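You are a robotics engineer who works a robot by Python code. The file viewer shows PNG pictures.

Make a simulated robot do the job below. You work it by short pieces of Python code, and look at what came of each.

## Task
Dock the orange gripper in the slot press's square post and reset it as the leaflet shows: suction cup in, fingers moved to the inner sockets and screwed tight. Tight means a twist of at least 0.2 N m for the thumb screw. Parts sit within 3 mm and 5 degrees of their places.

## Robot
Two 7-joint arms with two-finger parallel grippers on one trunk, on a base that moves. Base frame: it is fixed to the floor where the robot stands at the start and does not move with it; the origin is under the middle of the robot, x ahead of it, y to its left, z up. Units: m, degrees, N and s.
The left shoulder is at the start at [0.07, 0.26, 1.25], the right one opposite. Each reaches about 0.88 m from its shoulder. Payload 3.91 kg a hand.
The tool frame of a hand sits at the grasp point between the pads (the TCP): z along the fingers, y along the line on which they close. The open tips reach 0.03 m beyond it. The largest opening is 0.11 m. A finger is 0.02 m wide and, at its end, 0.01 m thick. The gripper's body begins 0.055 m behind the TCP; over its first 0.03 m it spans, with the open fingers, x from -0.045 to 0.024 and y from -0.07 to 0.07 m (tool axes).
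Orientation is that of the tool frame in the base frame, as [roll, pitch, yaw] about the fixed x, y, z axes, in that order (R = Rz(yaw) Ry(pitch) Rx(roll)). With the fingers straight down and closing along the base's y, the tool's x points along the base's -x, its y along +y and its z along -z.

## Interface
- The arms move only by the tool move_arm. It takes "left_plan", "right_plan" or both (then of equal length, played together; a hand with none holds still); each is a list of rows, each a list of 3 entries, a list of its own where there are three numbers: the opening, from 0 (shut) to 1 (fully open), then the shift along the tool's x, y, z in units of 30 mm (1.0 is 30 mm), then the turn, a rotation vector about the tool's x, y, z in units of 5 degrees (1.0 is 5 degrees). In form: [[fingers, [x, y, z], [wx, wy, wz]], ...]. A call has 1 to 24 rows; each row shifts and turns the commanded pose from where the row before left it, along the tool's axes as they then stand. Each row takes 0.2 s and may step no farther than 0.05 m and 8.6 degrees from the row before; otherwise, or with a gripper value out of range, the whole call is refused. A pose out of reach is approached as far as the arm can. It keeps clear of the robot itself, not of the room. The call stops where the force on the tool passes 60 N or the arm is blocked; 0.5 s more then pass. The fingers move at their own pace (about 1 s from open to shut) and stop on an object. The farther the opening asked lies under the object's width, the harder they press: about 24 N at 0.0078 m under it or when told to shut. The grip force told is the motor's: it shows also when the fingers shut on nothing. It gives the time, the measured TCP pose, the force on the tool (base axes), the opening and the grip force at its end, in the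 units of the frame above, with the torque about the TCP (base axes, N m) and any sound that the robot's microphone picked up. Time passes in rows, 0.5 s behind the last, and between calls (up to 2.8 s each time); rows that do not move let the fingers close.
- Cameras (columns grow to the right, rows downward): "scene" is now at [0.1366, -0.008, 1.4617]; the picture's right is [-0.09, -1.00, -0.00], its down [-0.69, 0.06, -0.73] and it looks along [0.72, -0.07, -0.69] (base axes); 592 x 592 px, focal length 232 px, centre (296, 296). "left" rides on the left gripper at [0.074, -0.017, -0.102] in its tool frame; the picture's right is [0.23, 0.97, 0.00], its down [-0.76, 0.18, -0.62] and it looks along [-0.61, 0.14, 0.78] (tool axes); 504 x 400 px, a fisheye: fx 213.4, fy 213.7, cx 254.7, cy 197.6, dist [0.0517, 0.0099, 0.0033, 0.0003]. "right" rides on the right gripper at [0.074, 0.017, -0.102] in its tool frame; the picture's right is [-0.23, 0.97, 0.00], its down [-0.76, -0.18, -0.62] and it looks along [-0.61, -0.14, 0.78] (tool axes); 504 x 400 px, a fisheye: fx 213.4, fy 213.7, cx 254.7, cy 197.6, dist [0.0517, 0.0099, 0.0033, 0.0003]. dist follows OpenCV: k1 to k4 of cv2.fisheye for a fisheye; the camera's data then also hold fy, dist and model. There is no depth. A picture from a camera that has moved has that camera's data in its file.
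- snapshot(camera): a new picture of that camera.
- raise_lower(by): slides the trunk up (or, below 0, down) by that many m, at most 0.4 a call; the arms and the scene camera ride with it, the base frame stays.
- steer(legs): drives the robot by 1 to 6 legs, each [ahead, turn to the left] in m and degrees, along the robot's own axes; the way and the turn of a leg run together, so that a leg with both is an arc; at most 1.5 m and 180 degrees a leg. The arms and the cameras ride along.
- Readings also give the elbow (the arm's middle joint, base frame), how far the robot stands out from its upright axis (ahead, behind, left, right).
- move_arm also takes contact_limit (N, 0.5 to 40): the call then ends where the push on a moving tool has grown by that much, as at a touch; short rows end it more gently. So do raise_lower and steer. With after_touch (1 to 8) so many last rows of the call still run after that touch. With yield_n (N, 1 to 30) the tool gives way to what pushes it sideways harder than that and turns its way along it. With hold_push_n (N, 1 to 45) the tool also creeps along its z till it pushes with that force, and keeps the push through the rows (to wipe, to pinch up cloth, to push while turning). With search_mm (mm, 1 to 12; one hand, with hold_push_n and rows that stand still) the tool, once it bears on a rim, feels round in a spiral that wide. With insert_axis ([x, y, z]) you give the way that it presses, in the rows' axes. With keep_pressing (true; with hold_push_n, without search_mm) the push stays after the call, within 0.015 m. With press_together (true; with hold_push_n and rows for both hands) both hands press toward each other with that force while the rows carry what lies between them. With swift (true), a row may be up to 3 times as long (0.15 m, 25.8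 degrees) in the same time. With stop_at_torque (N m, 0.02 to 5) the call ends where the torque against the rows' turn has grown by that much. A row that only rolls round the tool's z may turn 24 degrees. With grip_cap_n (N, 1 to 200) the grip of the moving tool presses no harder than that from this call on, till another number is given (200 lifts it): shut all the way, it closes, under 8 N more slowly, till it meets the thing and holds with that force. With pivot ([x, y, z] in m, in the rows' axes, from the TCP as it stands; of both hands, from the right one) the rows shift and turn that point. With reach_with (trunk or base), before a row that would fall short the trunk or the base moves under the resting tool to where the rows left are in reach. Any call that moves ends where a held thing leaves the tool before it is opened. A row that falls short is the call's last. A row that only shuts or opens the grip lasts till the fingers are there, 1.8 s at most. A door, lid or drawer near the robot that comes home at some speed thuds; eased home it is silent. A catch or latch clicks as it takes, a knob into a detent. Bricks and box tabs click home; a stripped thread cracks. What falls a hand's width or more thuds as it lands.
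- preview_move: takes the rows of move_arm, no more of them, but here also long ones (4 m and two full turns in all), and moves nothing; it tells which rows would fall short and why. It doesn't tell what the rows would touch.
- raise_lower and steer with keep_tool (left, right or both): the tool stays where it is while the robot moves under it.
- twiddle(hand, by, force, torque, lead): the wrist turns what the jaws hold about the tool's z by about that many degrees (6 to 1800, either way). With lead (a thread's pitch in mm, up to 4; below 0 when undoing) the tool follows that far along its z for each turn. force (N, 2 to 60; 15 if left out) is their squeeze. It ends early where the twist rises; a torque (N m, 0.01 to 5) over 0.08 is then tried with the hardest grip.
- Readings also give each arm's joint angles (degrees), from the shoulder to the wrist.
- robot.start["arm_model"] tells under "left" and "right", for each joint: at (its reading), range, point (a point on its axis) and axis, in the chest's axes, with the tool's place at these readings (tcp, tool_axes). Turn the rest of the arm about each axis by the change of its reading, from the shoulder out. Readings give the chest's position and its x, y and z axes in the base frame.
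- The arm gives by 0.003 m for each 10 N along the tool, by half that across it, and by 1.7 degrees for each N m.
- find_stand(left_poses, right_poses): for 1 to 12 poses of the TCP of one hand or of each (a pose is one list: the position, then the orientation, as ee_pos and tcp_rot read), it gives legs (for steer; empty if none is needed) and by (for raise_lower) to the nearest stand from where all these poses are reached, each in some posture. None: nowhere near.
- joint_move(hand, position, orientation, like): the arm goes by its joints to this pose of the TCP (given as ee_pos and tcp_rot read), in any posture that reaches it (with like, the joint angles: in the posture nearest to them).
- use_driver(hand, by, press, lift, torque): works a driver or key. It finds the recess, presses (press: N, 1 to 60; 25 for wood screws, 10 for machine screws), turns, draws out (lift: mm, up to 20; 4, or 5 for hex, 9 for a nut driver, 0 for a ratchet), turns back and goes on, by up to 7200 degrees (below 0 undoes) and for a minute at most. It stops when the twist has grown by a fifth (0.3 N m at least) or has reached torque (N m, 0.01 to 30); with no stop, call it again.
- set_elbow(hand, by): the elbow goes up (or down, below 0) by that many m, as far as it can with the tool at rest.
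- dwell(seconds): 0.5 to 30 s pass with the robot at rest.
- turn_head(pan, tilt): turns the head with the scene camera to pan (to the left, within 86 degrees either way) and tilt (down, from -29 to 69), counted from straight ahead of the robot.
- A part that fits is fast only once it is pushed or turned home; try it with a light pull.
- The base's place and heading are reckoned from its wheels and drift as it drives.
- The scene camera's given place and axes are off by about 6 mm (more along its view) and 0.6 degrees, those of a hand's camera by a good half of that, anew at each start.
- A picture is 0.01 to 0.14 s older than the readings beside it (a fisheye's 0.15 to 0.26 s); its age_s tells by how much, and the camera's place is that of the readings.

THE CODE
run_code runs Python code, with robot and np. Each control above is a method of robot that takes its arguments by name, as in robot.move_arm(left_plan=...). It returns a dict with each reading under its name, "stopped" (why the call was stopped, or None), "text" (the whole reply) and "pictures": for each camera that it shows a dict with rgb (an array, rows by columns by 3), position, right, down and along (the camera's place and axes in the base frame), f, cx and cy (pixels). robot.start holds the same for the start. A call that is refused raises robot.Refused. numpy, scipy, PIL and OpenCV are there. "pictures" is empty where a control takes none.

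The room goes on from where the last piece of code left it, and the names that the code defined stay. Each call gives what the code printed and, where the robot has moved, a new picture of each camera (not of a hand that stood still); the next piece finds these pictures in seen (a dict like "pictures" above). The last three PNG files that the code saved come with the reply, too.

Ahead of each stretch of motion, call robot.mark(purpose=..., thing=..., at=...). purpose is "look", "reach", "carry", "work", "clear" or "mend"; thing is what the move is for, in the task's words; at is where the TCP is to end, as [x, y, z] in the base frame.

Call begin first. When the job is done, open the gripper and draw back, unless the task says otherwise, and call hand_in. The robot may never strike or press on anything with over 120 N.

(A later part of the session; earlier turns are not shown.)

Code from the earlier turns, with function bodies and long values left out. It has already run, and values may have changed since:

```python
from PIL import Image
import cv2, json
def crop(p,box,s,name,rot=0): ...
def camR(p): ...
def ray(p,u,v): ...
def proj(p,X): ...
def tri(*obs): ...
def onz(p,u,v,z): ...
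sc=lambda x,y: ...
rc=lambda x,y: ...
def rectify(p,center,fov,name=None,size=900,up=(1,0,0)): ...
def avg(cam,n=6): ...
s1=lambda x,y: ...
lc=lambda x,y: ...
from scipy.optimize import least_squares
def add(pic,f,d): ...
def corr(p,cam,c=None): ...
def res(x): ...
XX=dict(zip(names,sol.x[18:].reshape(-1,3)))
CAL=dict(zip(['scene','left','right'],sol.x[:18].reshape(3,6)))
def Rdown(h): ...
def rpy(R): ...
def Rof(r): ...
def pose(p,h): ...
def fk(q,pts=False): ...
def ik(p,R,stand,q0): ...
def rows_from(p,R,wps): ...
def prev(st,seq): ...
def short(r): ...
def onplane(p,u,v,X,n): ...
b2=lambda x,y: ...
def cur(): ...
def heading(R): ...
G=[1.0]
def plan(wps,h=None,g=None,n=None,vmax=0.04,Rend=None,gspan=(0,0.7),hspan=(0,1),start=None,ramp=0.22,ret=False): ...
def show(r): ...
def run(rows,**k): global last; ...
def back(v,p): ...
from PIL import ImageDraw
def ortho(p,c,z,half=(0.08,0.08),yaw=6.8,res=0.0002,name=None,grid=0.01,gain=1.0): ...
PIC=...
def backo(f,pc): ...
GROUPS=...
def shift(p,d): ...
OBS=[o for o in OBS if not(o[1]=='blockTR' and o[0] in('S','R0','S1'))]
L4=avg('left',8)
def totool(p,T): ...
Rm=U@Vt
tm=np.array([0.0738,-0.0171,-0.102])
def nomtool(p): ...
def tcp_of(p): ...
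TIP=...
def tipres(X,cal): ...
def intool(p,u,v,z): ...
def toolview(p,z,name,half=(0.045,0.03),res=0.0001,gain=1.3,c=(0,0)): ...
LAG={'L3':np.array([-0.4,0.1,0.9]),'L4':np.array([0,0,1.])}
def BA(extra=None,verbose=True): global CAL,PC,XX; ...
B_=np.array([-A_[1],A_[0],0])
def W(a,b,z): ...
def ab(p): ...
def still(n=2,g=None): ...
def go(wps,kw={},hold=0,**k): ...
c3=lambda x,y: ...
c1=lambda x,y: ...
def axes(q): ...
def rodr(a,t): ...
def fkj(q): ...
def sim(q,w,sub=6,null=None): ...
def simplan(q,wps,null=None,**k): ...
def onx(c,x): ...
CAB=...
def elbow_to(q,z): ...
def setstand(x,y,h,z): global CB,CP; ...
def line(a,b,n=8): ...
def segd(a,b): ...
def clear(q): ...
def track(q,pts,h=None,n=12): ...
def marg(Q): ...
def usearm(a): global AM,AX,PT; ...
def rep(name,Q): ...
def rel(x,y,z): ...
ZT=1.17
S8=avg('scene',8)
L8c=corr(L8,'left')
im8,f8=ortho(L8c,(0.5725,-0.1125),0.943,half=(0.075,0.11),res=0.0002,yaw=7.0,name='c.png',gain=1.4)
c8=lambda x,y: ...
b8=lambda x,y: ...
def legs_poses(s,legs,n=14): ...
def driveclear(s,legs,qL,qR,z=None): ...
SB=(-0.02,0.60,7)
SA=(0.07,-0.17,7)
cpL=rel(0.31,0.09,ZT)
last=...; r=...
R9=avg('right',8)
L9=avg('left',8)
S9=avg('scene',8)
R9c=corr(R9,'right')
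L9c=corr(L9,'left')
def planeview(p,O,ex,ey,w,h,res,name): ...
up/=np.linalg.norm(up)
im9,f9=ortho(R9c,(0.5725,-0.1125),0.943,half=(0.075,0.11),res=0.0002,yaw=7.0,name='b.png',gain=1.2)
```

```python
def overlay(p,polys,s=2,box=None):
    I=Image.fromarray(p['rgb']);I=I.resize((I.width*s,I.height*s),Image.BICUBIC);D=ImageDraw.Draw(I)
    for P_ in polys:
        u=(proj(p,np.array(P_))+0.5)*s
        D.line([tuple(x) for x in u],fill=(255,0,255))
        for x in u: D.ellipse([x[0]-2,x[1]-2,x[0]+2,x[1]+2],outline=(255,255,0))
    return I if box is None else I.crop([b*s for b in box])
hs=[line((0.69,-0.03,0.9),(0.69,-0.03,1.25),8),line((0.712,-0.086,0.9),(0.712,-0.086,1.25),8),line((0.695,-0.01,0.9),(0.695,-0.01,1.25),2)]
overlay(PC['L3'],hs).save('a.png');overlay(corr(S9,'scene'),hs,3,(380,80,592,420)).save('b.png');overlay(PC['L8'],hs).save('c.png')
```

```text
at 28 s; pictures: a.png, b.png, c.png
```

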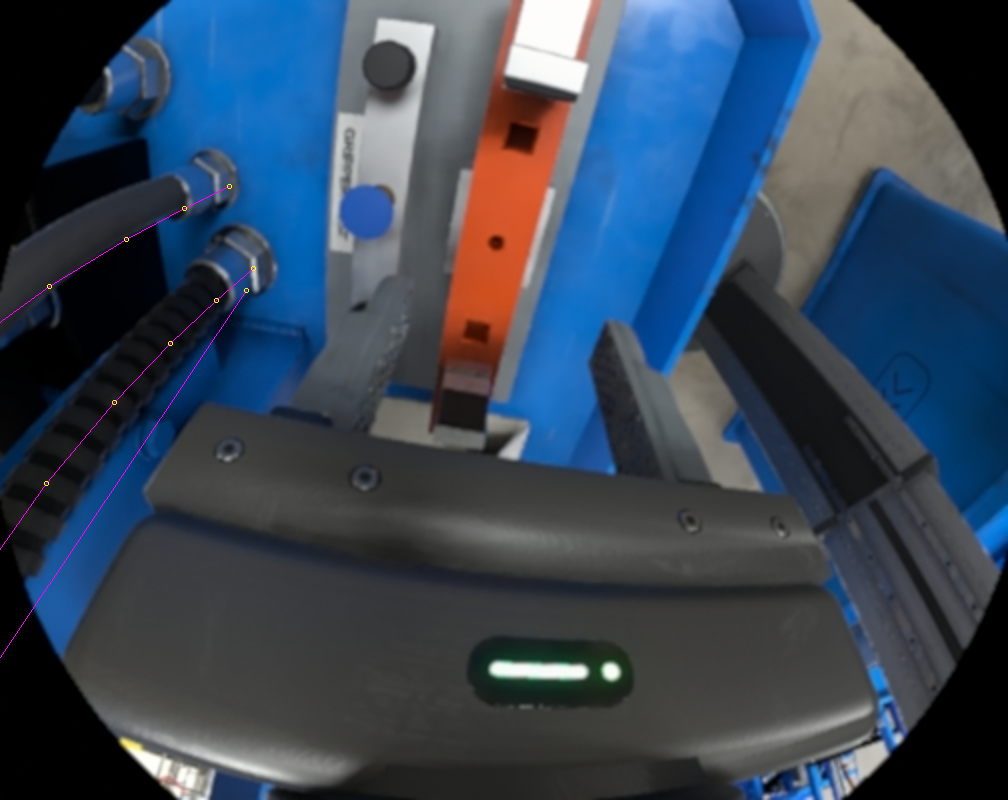

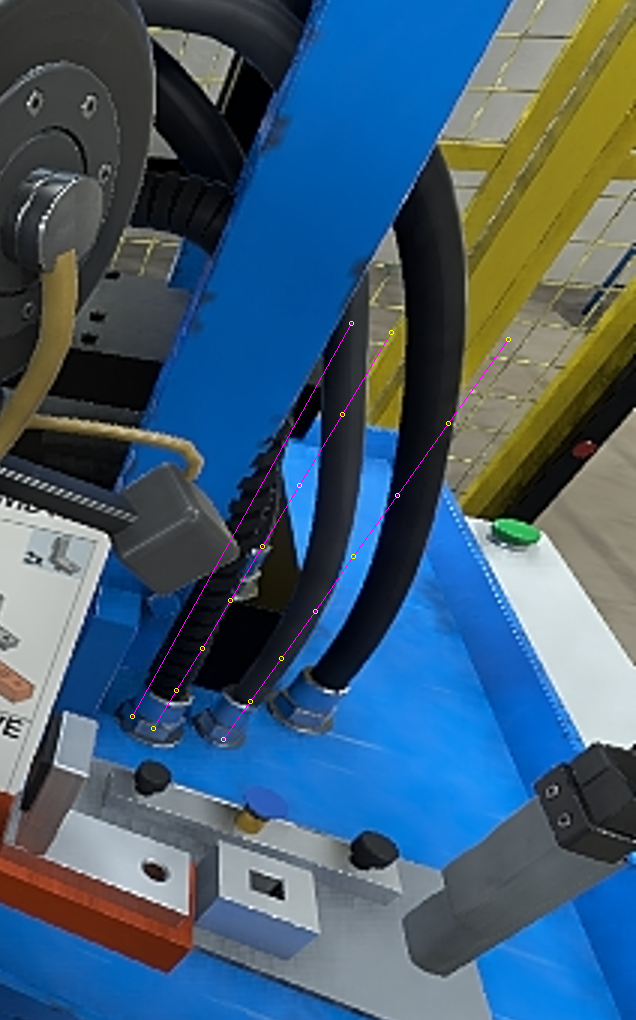

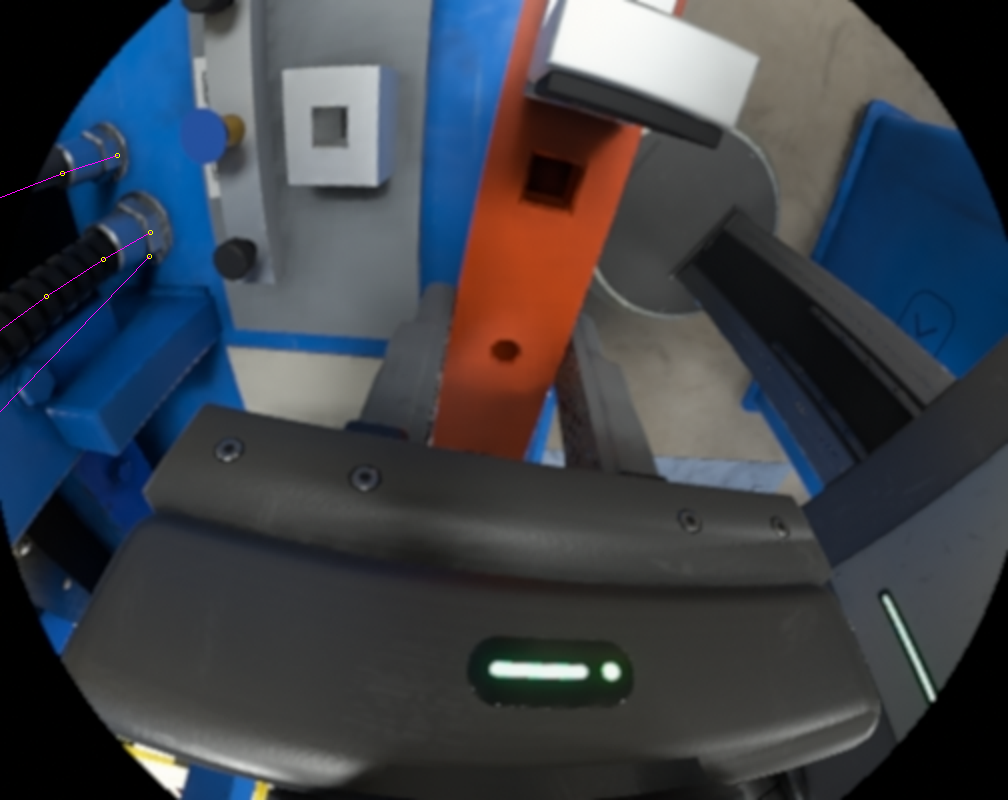

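```python
GG={'left':0.0,'right':1.0};HAND=['left']
def hand(h):
    GG[HAND[0]]=G[0];HAND[0]=h;G[0]=GG[h]
def cur(h=None):
    h=h or HAND[0];return np.array(last[h+'_ee_pos']),Rof(last[h+'_tcp_rot'])
def show(r):
    o='right' if HAND[0]=='left' else 'left'
    print(' | '.join(l for l in r['text'].split('\n') if not l.startswith((o+'_','stands','chest axes','head','trunk','robot x'))))
def run(rows,**k):
    global last
    r=robot.move_arm(**{HAND[0]+'_plan':rows},**k);last=r;G[0]=rows[-1][0];show(r);return r
def go(wps,kw={},hold=0,**k):
    rows=plan(wps,**k);rows+=still(hold,rows[-1][0]);t=robot.preview_move(**{HAND[0]+'_plan':rows})['text']
    if 'every row is in reach' not in t: print('NOT RUN',t);return None
    return run(rows,**kw)
hand('right')
robot.mark(purpose="reach",thing="suction cup",at=[0.6026,-0.1086,0.962])
r=robot.set_elbow(hand='right',by=0.045);last=r;show(r)
r=go([(0.53,-0.12,1.08),(0.6026,-0.1080,1.0)],h=140,g=0.42,hold=2)
R10=avg('right',8);T10=cur();R10c=corr(R10,'right')
im10,f10=ortho(R10c,(0.5725,-0.1125),0.943,half=(0.075,0.11),res=0.0002,yaw=7.0,name='a.png',gain=1.2)
```

```text
t: 28.8 | right_ee_pos: [0.3575, -0.1479, 1.1724] | right_tcp_rot: [180.0, 0.1, -173.6] | right_wrist_force: [-0.3, -0.2, -0.1] | right_ft_torque: [0.0, -0.03, -0.04] | right_width: 0.1101 | right_gripper_force: 0.1 | right_joint angles: [155.4, 29.3, -114.4, 132.9, -56.7, 47.6, -164.2] | right_elbow: [0.2723, -0.3927, 1.477] | chest position: [0.0012, -0.0002, 1.1701] | stops so far: 1
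t: 31.8 | right_ee_pos: [0.6031, -0.108, 1.0004] | right_tcp_rot: [179.8, -0.2, 140.2] | right_wrist_force: [-0.2, 0.2, -0.2] | right_mean force: [-0.01, 0.04, 0.18] | right_ft_torque: [0.01, -0.02, 0.0] | right_width: 0.0467 | right_gripper_force: 0.1 | right_joint angles: [120.2, 13.6, -129.3, 86.8, -59.8, 31.0, -152.5] | right_elbow: [0.4346, -0.2805, 1.341] | right joints allow a turn about the tool's z of: [330.0, -30.0] | chest position: [0.0017, -0.0004, 1.17] | stops so far: 1
at 32 s; pictures: scene, right, a.png
```

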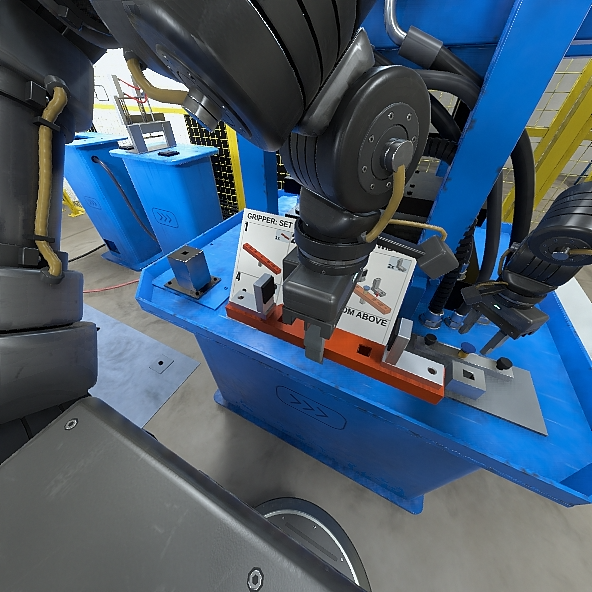

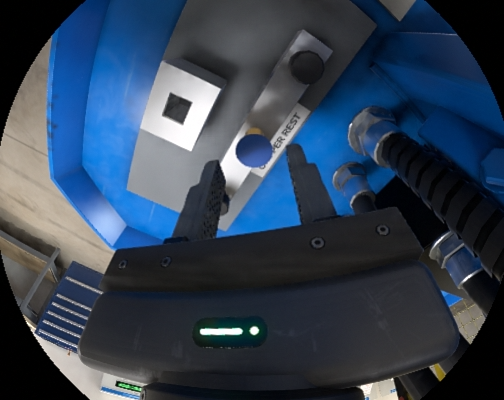

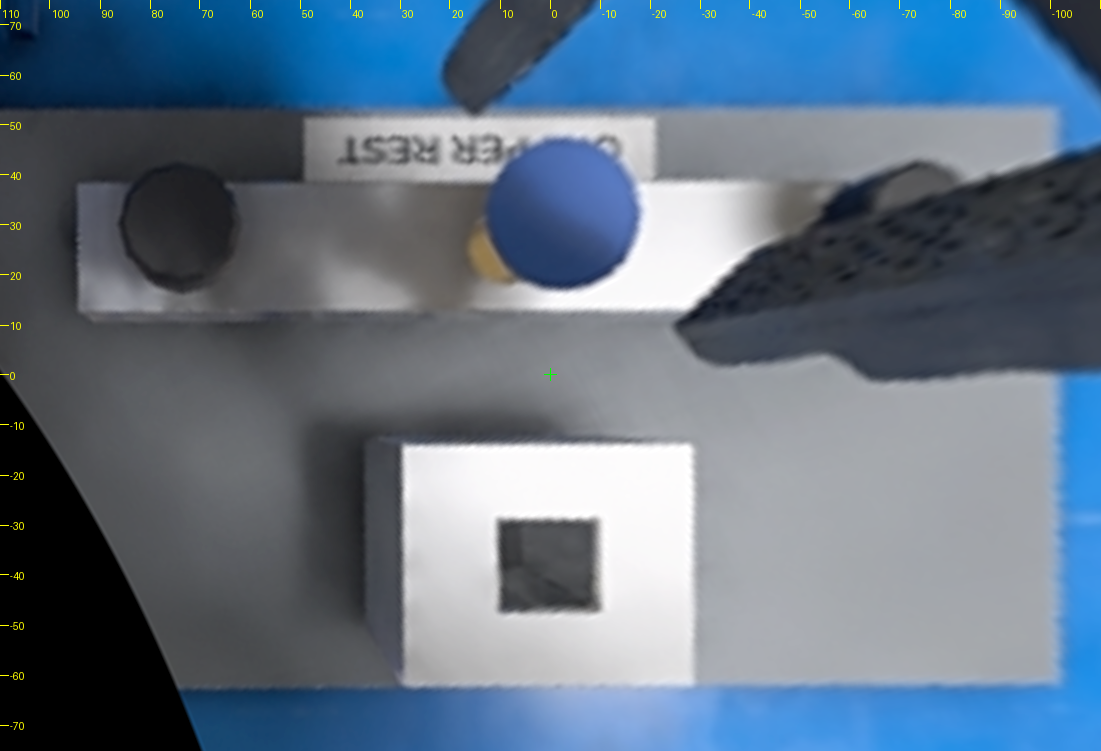

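```python
MOUNT={'left':(tm,Rm)}
Mr=np.diag([1,-1,1]);Rmr=Mr@Rm@np.diag([-1,1,1]);MOUNT['right']=(Mr@tm,Rmr)
q=totool(R10,T10);print(camR(q).round(4),Rmr.round(4),q['position'])
def nomtool(p,h=None):
    t,R=MOUNT[h or HAND[0]];q=dict(p);q['position']=t;q['right'],q['down'],q['along']=R.T;return q
def tcp_of(p,h=None):
    t,Rm_=MOUNT[h or HAND[0]];R=camR(p)@Rm_.T;return p['position']-R@t,R
def intool(p,u,v,z): return onz(corr(nomtool(p),HAND[0]),u,v,z)
def toolview(p,z,name,half=(0.045,0.03),res=0.0001,gain=1.3,c=(0,0)):
    q=corr(nomtool(p),HAND[0]);B=Rdown(-90)
    for k in('position','right','down','along'): q[k]=B@q[k]
    im,f=ortho(q,(-c[1],-c[0]),-z,half=half,yaw=0,res=res,name=name,gain=gain)
    return backo(f,q)
g10=toolview(R10,0.03,'a.png',half=(0.04,0.04),gain=1.6);g9=toolview(R9,0.03,'b.png',half=(0.068,0.03),res=0.000125,gain=1.4)
```

```text
[[-2.257e-01 -7.618e-01 -6.072e-01]
 [ 9.742e-01 -1.764e-01 -1.408e-01]
 [ 1.000e-04 -6.234e-01  7.820e-01]] [[-0.2263 -0.7622 -0.6066]
 [ 0.9741 -0.177  -0.1409]
 [ 0.     -0.6227  0.7824]] [ 0.0736747   0.01774365 -0.09998211]
at 32 s; pictures: a.png, b.png
```

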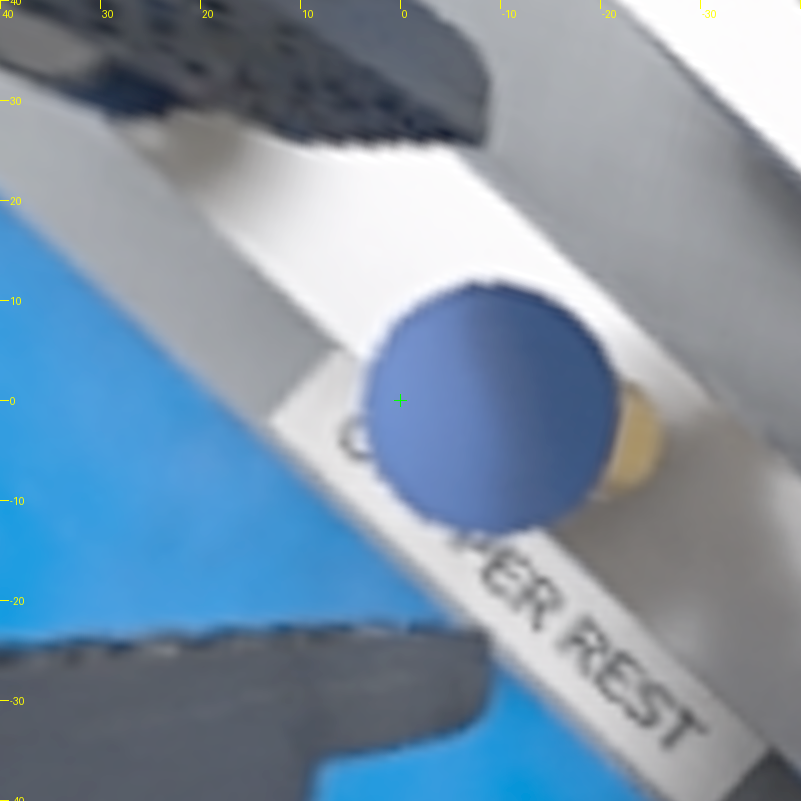

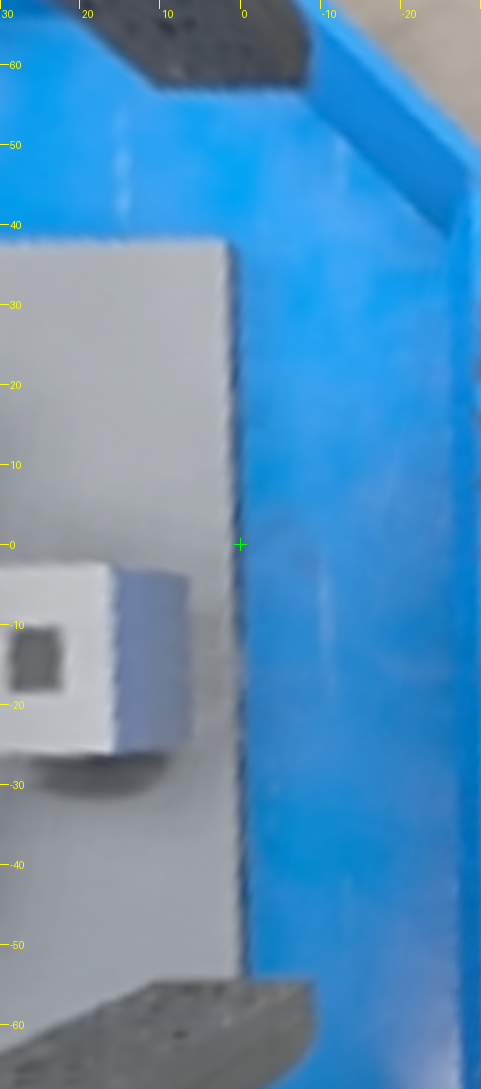

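```python
TIPS={'left':TIP,'right':[(g10(488,146),1,-1,0.0467),(g10(297,145),-1,-1,0.0467),(g10(491,627),1,1,0.0467),(g9(309,89),1,-1,0.1101),(g9(157,88),-1,-1,0.1101),(g9(314,981),1,1,0.1101),(g9(155,981),-1,1,0.1101)]}
def tipres(X,cal):
    out=[]
    for h,T in TIPS.items():
        q=corr(nomtool(L4,h),None,cal[h]);P_=np.array([onz(q,t[0][1],t[0][2],0.03) for t in T])
        sx=np.array([t[1] for t in T]);sy=np.array([t[2] for t in T]);w=np.array([t[3] for t in T])
        hw=(P_[sx>0,0].mean()-P_[sx<0,0].mean())/2
        ey=P_[:,1]-sy*w/2;off=(ey[sy>0].mean()-ey[sy<0].mean())/2;ex=P_[:,0]-sx*hw
        out.append(np.r_[(ex-ex.mean())/0.0003,ex.mean()/0.0004,(ey-sy*off)/0.0003,off/0.0005])
    return np.concatenate(out)
def BA(extra=None,verbose=True):
    global CAL,XX,PC,DR
    names=sorted({o[1] for o in OBS});ks=list(PIC);K=len(ks);NS=max(v[2] for v in PIC.values())+1;o0=18+3*NS
    x0=np.concatenate([CAL['scene'],CAL['left'],CAL['right'],np.zeros(3*NS+7*K)]+[XX[n] if n in XX else tri(*[(PIC[o[0]][0],o[2],o[3]) for o in OBS if o[1]==n])[0] for n in names])
    byk={k:([names.index(o[1]) for o in OBS if o[0]==k],np.array([o[2:4] for o in OBS if o[0]==k])) for k in ks}
    def un(x):
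        cal=dict(zip(['scene','left','right'],x[:18].reshape(3,6)));d=x[18:o0].reshape(-1,3);e=x[o0:o0+7*K].reshape(-1,7);XA=x[o0+7*K:].reshape(-1,3)
        pc={k:corr(shift(PIC[k][0],d[PIC[k][2]]),None,cal[PIC[k][1]]+e[i,:6]) for i,k in enumerate(ks)}
        for i,k in enumerate(ks):
            if k in LAG: pc[k]['position']=pc[k]['position']+LAG[k]*e[i,6]
        return cal,d,e,XA,pc
    sd_=np.tile([.005,.005,.01],(NS,1));sd_[1]=1e-5;sd_[3:]*=4
    def res(x):
        cal,d,e,XA,pc=un(x);X=dict(zip(names,XA))
        r=[((proj(pc[k],XA[byk[k][0]])-byk[k][1])/0.35).ravel() for k in ks if len(byk[k][0])]
        r.append(cal['scene']/np.array([.004,.004,.007,.007,.007,.007]))
        for c in('left','right'): r.append(cal[c]/np.array([.002,.002,.004,.005,.005,.005]))
        r.append((d/sd_).ravel());r.append((e/[.0007,.0007,.0007,.001,.001,.001,.005]).ravel())
        for g in GROUPS:
            z=np.array([X[n][2] for n in g]);r.append((z-z.mean())/0.0004)
        r.append([(X['plateFL'][2]-X['leafBR'][2]-0.002)/0.003])
        r.append((X['hole']-(X['sockL']+X['sockR'])/2)/0.0002)
        if extra: r.append(extra(X,cal))
        return np.concatenate(r)
    sol=least_squares(res,x0,loss='soft_l1',x_scale=0.001)
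    CAL,DR,e,XA,PC=un(sol.x);XX=dict(zip(names,XA))
    sd=np.sqrt(np.diag(np.linalg.pinv(sol.jac.T@sol.jac)));sX=sd[o0+7*K:].reshape(-1,3)
    print('cost',sol.cost,'drift',DR.round(4).tolist());print({k:v.round(4) for k,v in CAL.items()},'sd',sd[6:18].round(4))
    for i,n in enumerate(names):
        if verbose is True or n in verbose: print(n,XX[n].round(4),(sX[i]*1000).round(1))
    for k,n,u,v in OBS:
        er=proj(PC[k],XX[n])-[u,v]
        if np.linalg.norm(er)>0.9: print('  outlier',k,n,er.round(1))
PIC.update(R9=(R9,'right',2),R10=(R10,'right',2),S9=(S9,'scene',2))
add('R9',backo(f9,R9c),dict(cup=(543,190),scrL=(165,220),scrR=(917,215),blockTL=(395,708),blockTR=(692,702),rhole=(542,583)))
add('R10',backo(f10,R10c),dict(cup=(563.5,214),scrL=(178,220),blockTL=(402,687),blockTR=(695,686),rhole=(549,565)))
add('L8',backo(f8,L8c),dict(rhole=(552,577.5)))
add('S9',lambda x,y:(0,140+x/9-.5,225+y/9-.5),dict(phole=(405,249),pFL=(246,283),pFR=(408,331),pBR=(568,229),pBL=(412,182),boltFR=(516,615),boltBR=(679,486),boltFL=(268,519),bpFR=(678,762),bpb1=(774,566),bpb2=(646,173)))
GROUPS[7].append('rhole')
BA(tipres,('hole','rhole','cup','scrR','scrL','phole','pFL','pFR','pBR','pBL'))
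o={n:(u,v) for k,n,u,v in OBS if k=='R10'}
zc=PC['R10']['position'][2]+corr(nomtool(R10),'right')['position'][2]-XX['cup'][2]
ct=intool(R10,*o['cup'],zc);print(ct,tcp_of(R10)[0],T10[0])
for h,T in TIPS.items(): print(np.array([onz(corr(nomtool(L4,h),h),t[0][1],t[0][2],0.03)[:2] for t in T]).round(4).tolist())
```

```text
cost 50.51657832137237 drift [[-0.0003, 0.0006, -0.0028], [0.0, -0.0, 0.0], [-0.0, 0.0009, -0.003]]
{'scene': array([ 0.0023, -0.0004,  0.0005, -0.0014,  0.0087, -0.0022]), 'left': array([ 0.    ,  0.0013,  0.004 , -0.0058,  0.0095,  0.0008]), 'right': array([ 0.0012, -0.0005, -0.0002, -0.0103, -0.0031, -0.005 ])} sd [0.0004 0.0006 0.001  0.0024 0.0022 0.0018 0.0005 0.0006 0.0009 0.0032
 0.0025 0.002 ]
cup [ 0.6029 -0.1084  0.9475] [0.5 0.7 1.1]
hole [ 0.5336 -0.1171  0.9594] [0.4 0.6 1.1]
pBL [0.4803 0.691  1.0134] [4.3 8.7 4.7]
pBR [0.4882 0.6203 1.0134] [4.3 7.6 4.7]
pFL [0.4092 0.6815 1.0134] [3.5 8.4 4.7]
pFR [0.4197 0.6125 1.0134] [3.6 7.5 4.7]
phole [0.4504 0.6564 1.0134] [3.9 8.1 4.7]
rhole [ 0.5339 -0.117   0.9388] [0.5 0.6 1.1]
scrL [ 0.5942 -0.034   0.9421] [0.6 0.8 1.4]
scrR [ 0.612  -0.1824  0.9422] [0.7 0.7 1.5]
  outlier L2 scrR [0.2 0.9]
[-0.00034277 -0.00048481  0.05079286] [ 0.60367404 -0.10761968  0.9984371 ] [ 0.6031 -0.108   1.0004]
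[[0.0102, -0.0298], [0.01, 0.0301], [-0.0096, 0.0302], [0.01, 0.0334], [-0.0095, 0.0336], [0.01, -0.0556], [0.0098, 0.0556]]
[[0.0096, -0.024], [-0.0094, -0.0242], [0.0098, 0.0239], [0.0095, -0.0554], [-0.0095, -0.0556], [0.0099, 0.0556], [-0.0098, 0.0556]]
at 32 s; pictures: none, as the robot has not moved
```

```python
def tool(d):
    p,R=cur();return p+R@np.array(d,float)
robot.mark(purpose="reach",thing="suction cup",at=[0.6029,-0.1084,0.964])
rows=plan([tool([ct[0],ct[1],0.035])],n=5,g=0.38)+still(1,0.38)+still(1,0.0)
r=run(rows)
R11=avg('right',6)
g11=toolview(R11,0.016,'a.png',half=(0.04,0.04),gain=1.4)
```

```text
t: 33.8 | right_ee_pos: [0.6025, -0.1082, 0.9665] | right_tcp_rot: [179.9, -0.3, 140.0] | right_wrist_force: [1.3, 1.1, 0.9] | right_mean force: [0.65, 0.71, 0.38] | right_ft_torque: [0.06, -0.04, 0.02] | right_width: 0.0287 | right_gripper_force: 24.2 | right_joint angles: [116.6, 13.9, -129.6, 87.5, -58.0, 27.3, -151.3] | right_elbow: [0.4459, -0.2796, 1.3194] | right joints allow a turn about the tool's z of: [330.0, -30.0] | chest position: [0.0017, -0.0003, 1.17] | stops so far: 1
at 34 s; pictures: scene, right, a.png
```

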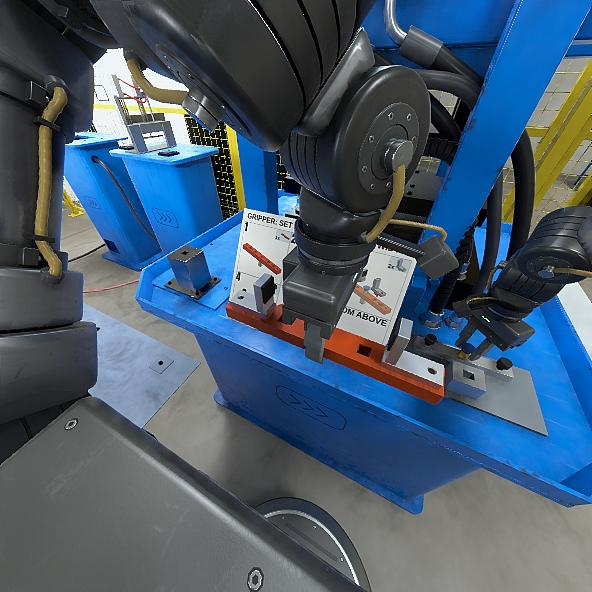

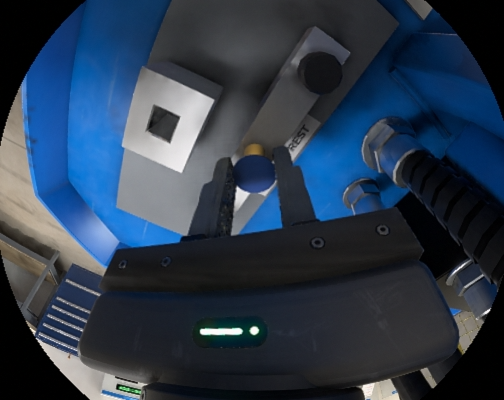

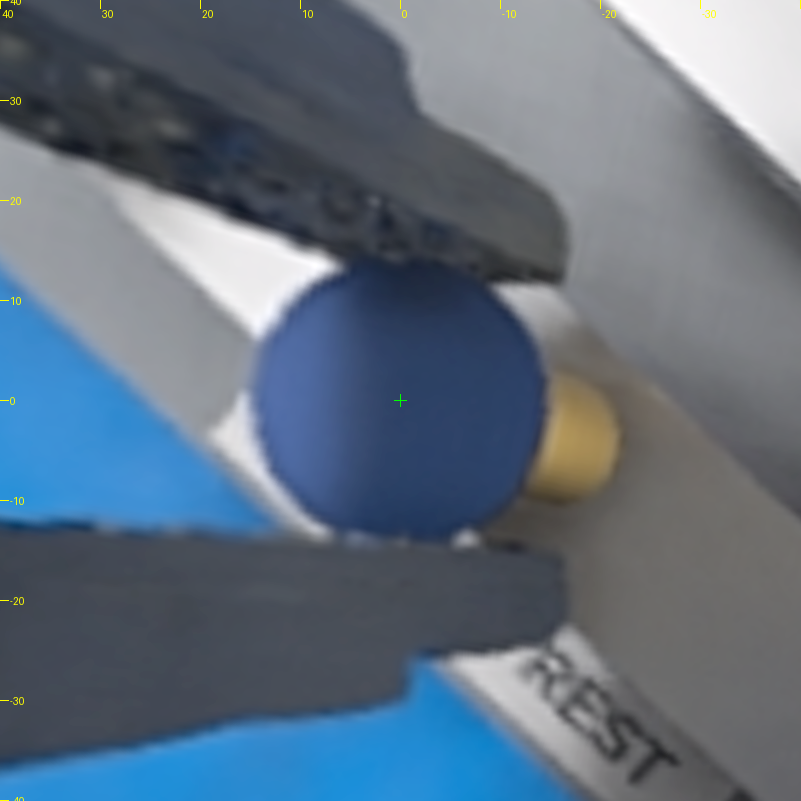

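```python
setstand(0,0,6.4,ZT);cpR=rel(0.31,-0.16,ZT+0.03)
robot.mark(purpose="carry",thing="suction cup",at=[float(v) for v in cpR])
p,R=cur()
r1,w1=plan([p+[0,0,0.035]],n=4,ret=True,ramp=0.3)
r2=plan([p+[-0.02,0,0.09],cpR],start=w1[-1][1:],n=12)
print(robot.preview_move(right_plan=r1+r2)['text']);r=run(r1+r2)
qL=np.array(last['left_joint angles']);qR=np.array(last['right_joint angles'])
for legs in ([[0,85.5],[0.605,0],[0,-85]],[[0,100.5],[0.612,-30],[0,-70]]):
    print(legs,driveclear((0,0,6.5),legs,qL,qR))
print(last['stands out'])
```

```text
every row is in reach
t: 37.5 | right_ee_pos: [0.3267, -0.1234, 1.2003] | right_tcp_rot: [180.0, -0.2, 140.0] | right_wrist_force: [-0.7, 0.0, -0.8] | right_ft_torque: [-0.03, -0.01, 0.02] | right_width: 0.0287 | right_gripper_force: 23.9 | right_joint angles: [153.2, 28.4, -101.2, 132.3, -61.2, 53.4, -110.8] | right_elbow: [0.2757, -0.3824, 1.4758] | right joints allow a turn about the tool's z of: [280.0, -60.0] | chest position: [0.0016, -0.0004, 1.1699] | stops so far: 1
[[0, 85.5], [0.605, 0], [0, -85]] ([np.float64(0.229), np.float64(0.04)], array([-0.021,  0.605,  7.   ]))
[[0, 100.5], [0.612, -30], [0, -70]] ([np.float64(0.235), np.float64(0.039)], array([-0.021,  0.605,  7.   ]))
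[0.375, 0.284, 0.413, 0.481]
at 37 s; pictures: scene, right
```

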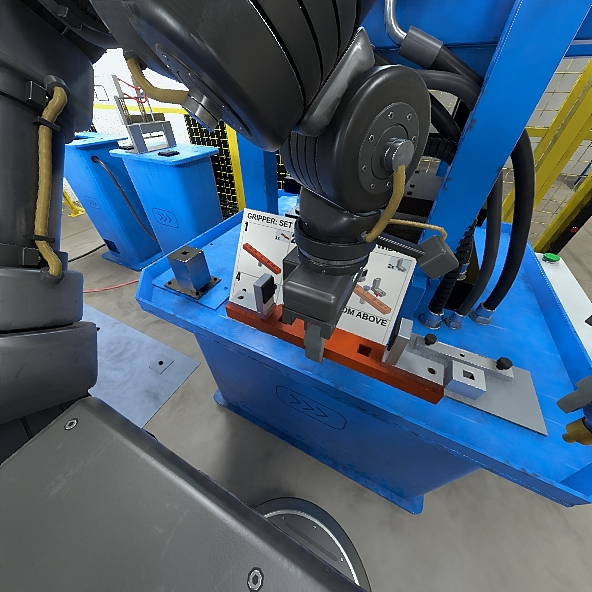

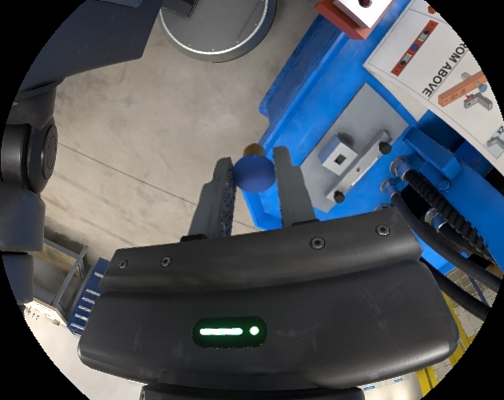

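```python
robot.mark(purpose="carry",thing="orange gripper and suction cup",at=[0.450,0.652,1.047])
r=robot.steer(legs=[[0,93.5]]);last=r;print(r['stopped'],r['robot x, y, heading'],[l for l in r['text'].split('\n') if 'lean' in l or 'sound' in l])
S12=avg('scene',8);S12c=corr(S12,'scene');c=proj(S12c,[-0.75,0.48,0.96]);print(c)
crop(S12,(int(c[0])-70,int(c[1])-70,int(c[0])+70,int(c[1])+70),7,'a.png')
```

```text
None [0.0013, -0.0003, 98.4] []
[188.95166281 252.06555249]
at 42 s; pictures: scene, right, left, a.png
```

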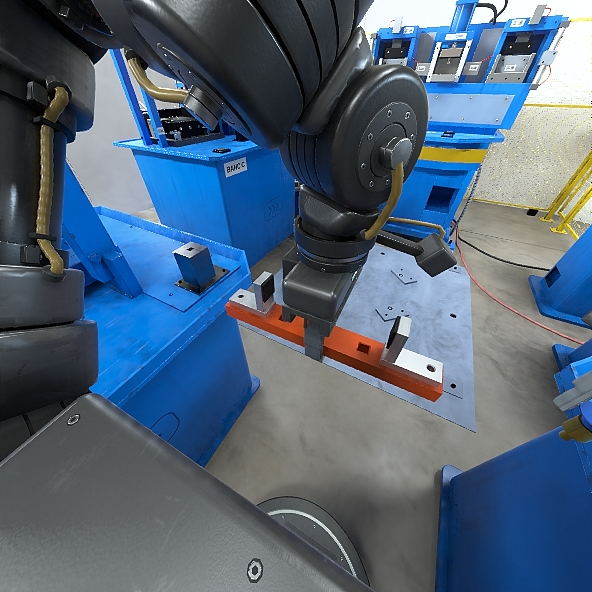

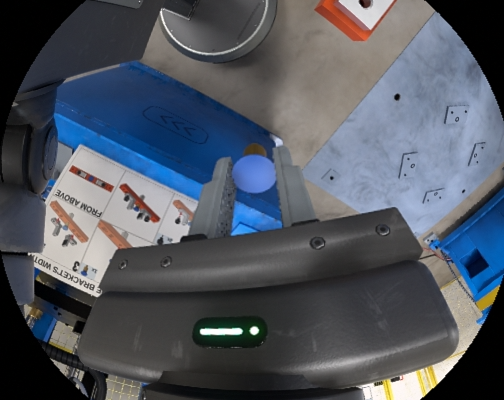

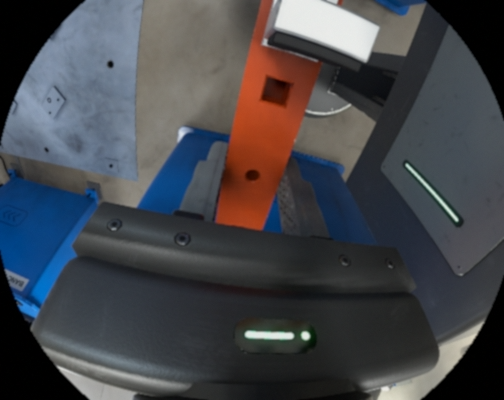

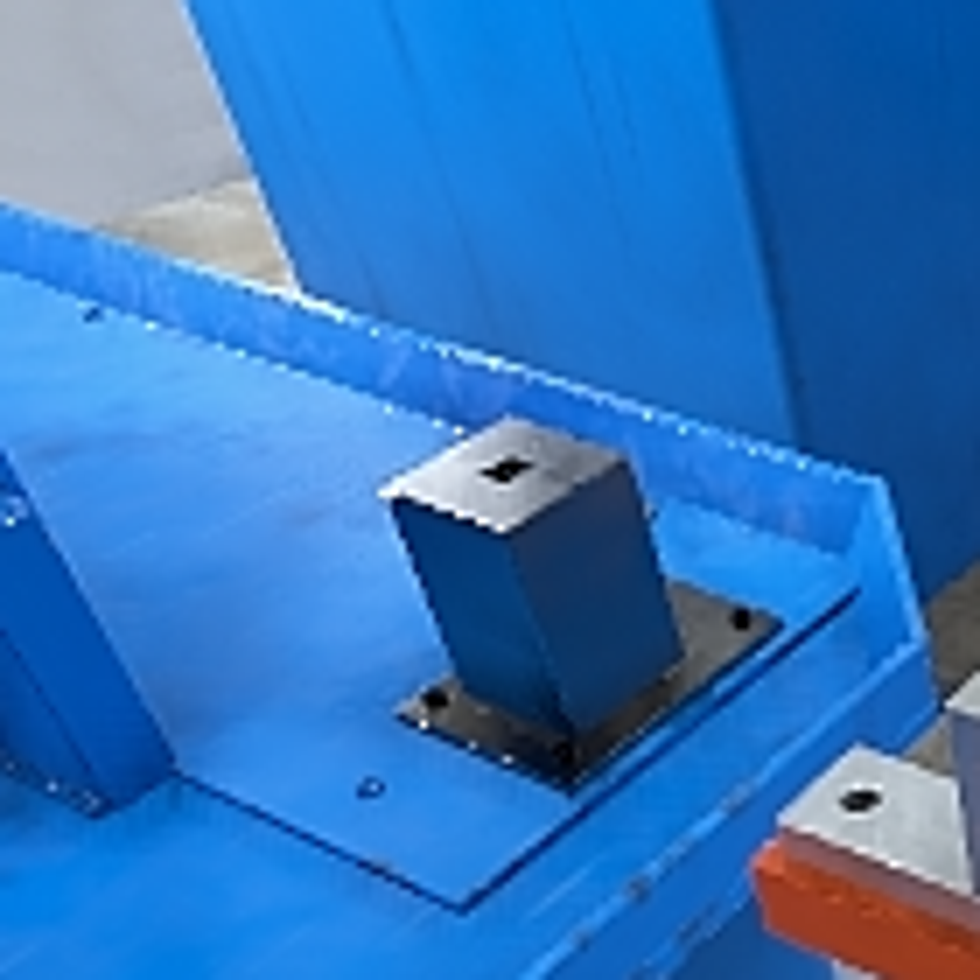

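```python
robot.mark(purpose="look",thing="slot press",at=[float(v) for v in last['left_ee_pos']])
r=robot.turn_head(pan=86,tilt=18);last=r
S13=avg('scene',8);crop(S13,(0,0,592,592),2,'a.png')
```

```text
at 44 s; pictures: scene, a.png
```

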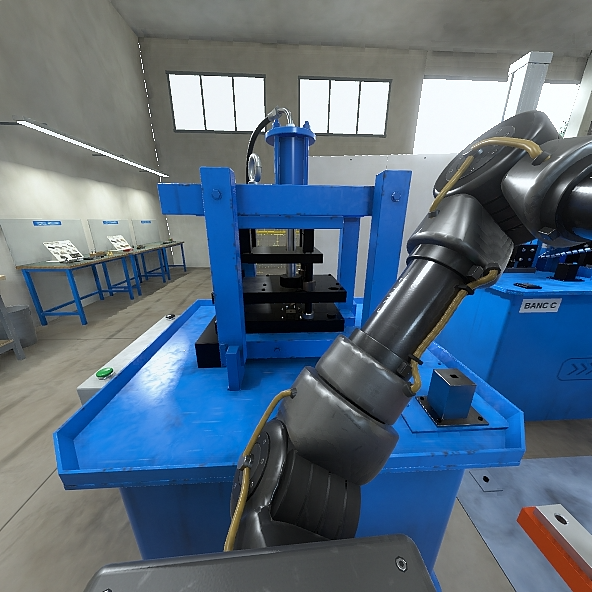

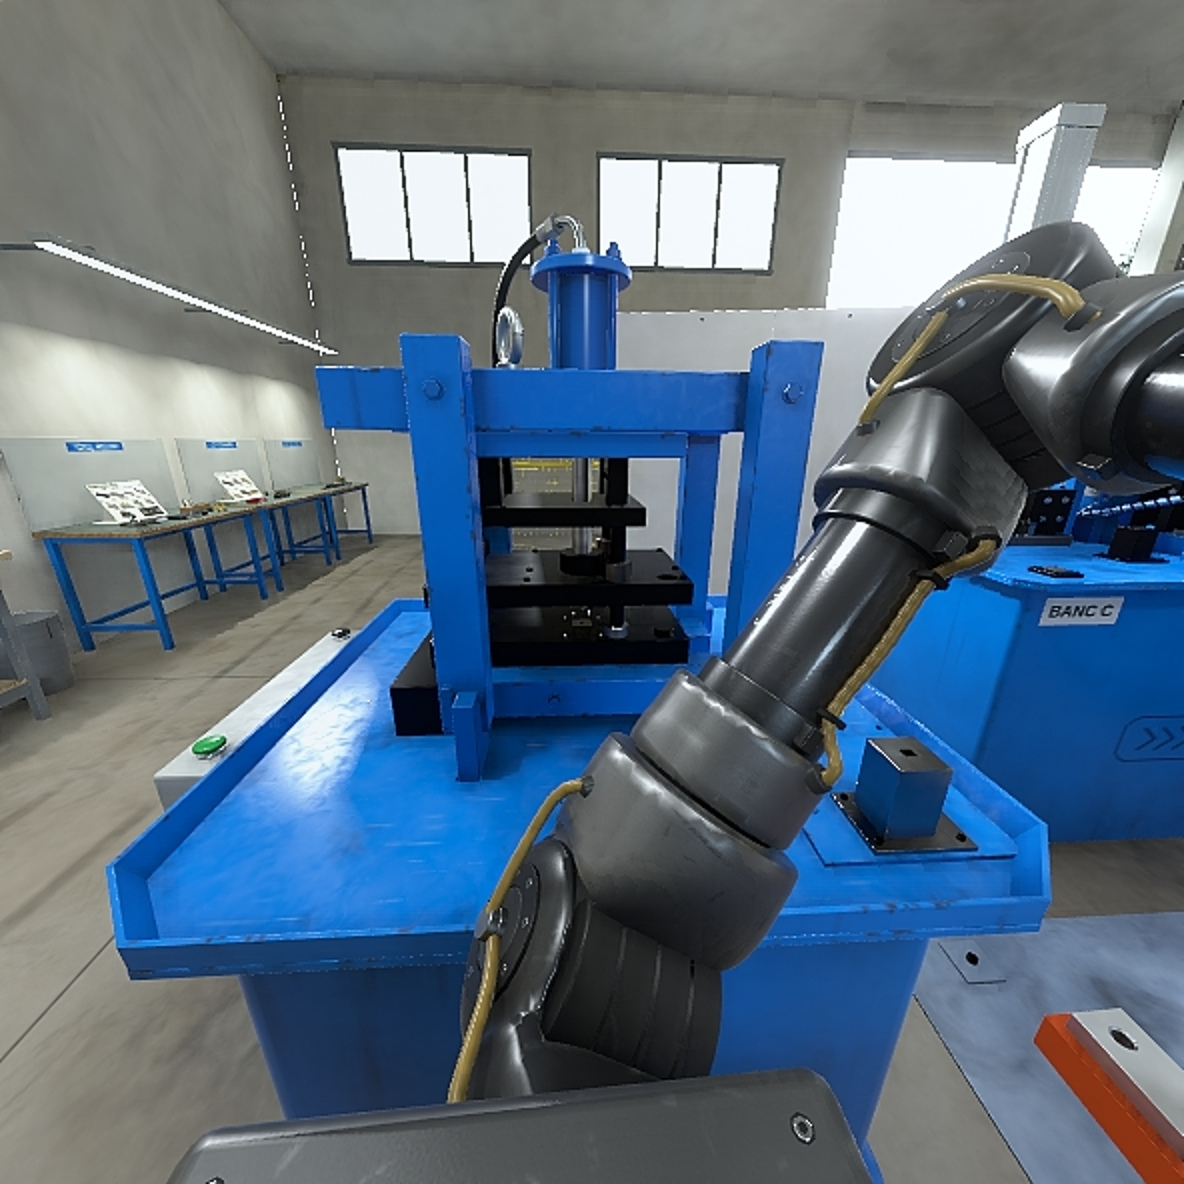

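```python
robot.mark(purpose="carry",thing="orange gripper and suction cup",at=[0.450,0.652,1.047])
r=robot.turn_head(pan=0,tilt=48)
legs=[[0.606,-13],[0,-79]];print(driveclear((0,0,98.4),legs,qL,qR))
r=robot.steer(legs=legs);last=r;print(r['text'])
a=Image.fromarray((255*(S8['rgb'][165:235,185:285]/255.)**0.55).astype(np.uint8)).resize((600,420),Image.BICUBIC);b=Image.fromarray((255*(S13['rgb'][270:340,245:345]/255.)**0.55).astype(np.uint8)).resize((600,420),Image.BICUBIC)
Image.fromarray(np.hstack([a,b])).save('a.png')
```

```text
([np.float64(0.316), np.float64(0.037)], array([-0.02 ,  0.604,  6.4  ]))
t: 52.5
left_ee_pos: [0.2846, 0.7273, 1.1697]
left_tcp_rot: [-179.9, 0.0, -85.4]
left_wrist_force: [-0.3, 0.5, -7.7]
left_ft_torque: [-0.01, 0.02, 0.0]
left_width: 0.0358
left_gripper_force: 24.0
left_joint angles: [141.9, 18.0, -90.0, 130.6, -64.1, 46.4, -56.2]
left_elbow: [0.2542, 0.986, 1.4582]
right_ee_pos: [0.3049, 0.4789, 1.1987]
right_tcp_rot: [-179.9, -0.3, 138.3]
right_wrist_force: [0.1, -1.0, 0.0]
right_ft_torque: [-0.02, 0.0, 0.01]
right_width: 0.0287
right_gripper_force: 24.3
right_joint angles: [153.1, 28.4, -101.0, 132.2, -61.2, 53.5, -110.7]
right_elbow: [0.2475, 0.2189, 1.4763]
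trunk travel left (down, up): [-0.68, 0.26]
robot x, y, heading: [-0.0117, 0.6088, 4.6]
stands out: [0.376, 0.284, 0.413, 0.48]
chest position: [-0.0158, 0.6118, 1.1699]
chest axes: [[0.9968, 0.0798, -0.0006], [-0.0798, 0.9968, -0.0006], [0.0006, 0.0006, 1.0]]
head pan, tilt: [0.0, 48.0]
stops so far: 1
at 52 s; pictures: scene, right, left, a.png
```

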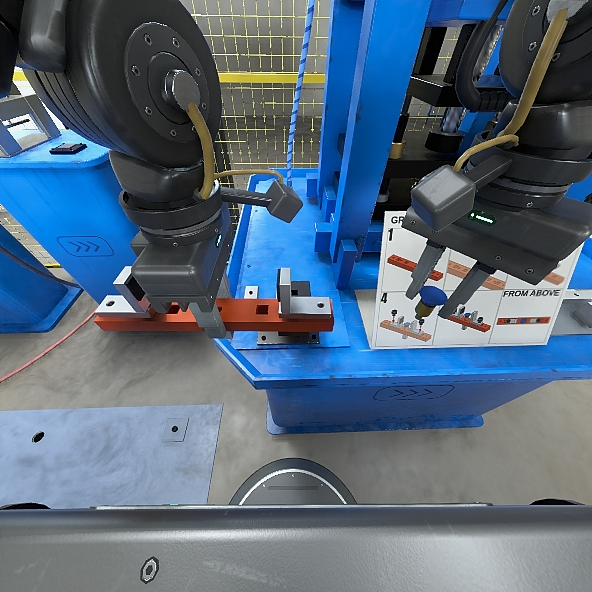

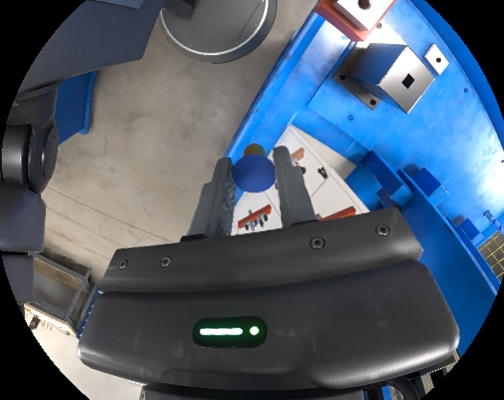

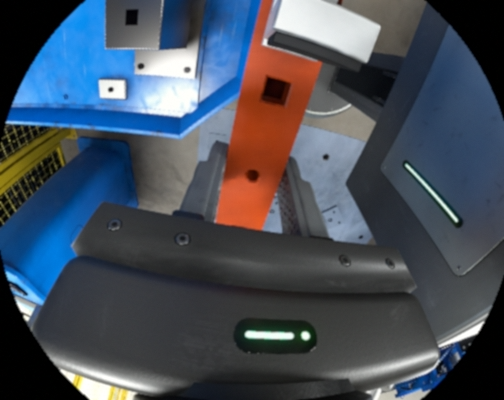

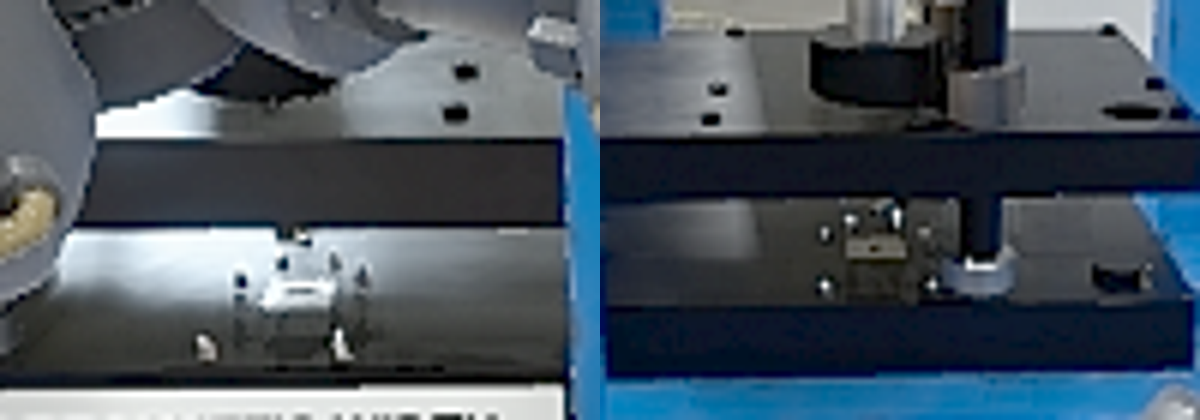

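```python
L14=avg('left',8);R14=avg('right',8);S14=avg('scene',8);L14c=corr(L14,'left');R14c=corr(R14,'right');S14c=corr(S14,'scene')
X,e=tri((L14c,132,17),(R14c,408.5,80));print(X,e)
imL,fL=ortho(L14c,X,X[2],half=(0.055,0.055),res=0.000125,yaw=7.0,name='a.png',gain=1.3)
imR,fR=ortho(R14c,X,X[2],half=(0.055,0.055),res=0.000125,yaw=7.0,name='b.png',gain=1.3)
crop(S14,(390,250,480,340),10,'c.png')
```

```text
[0.4465 0.6518 1.0193] [0.0002, 0.0002]
at 52 s; pictures: a.png, b.png, c.png
```

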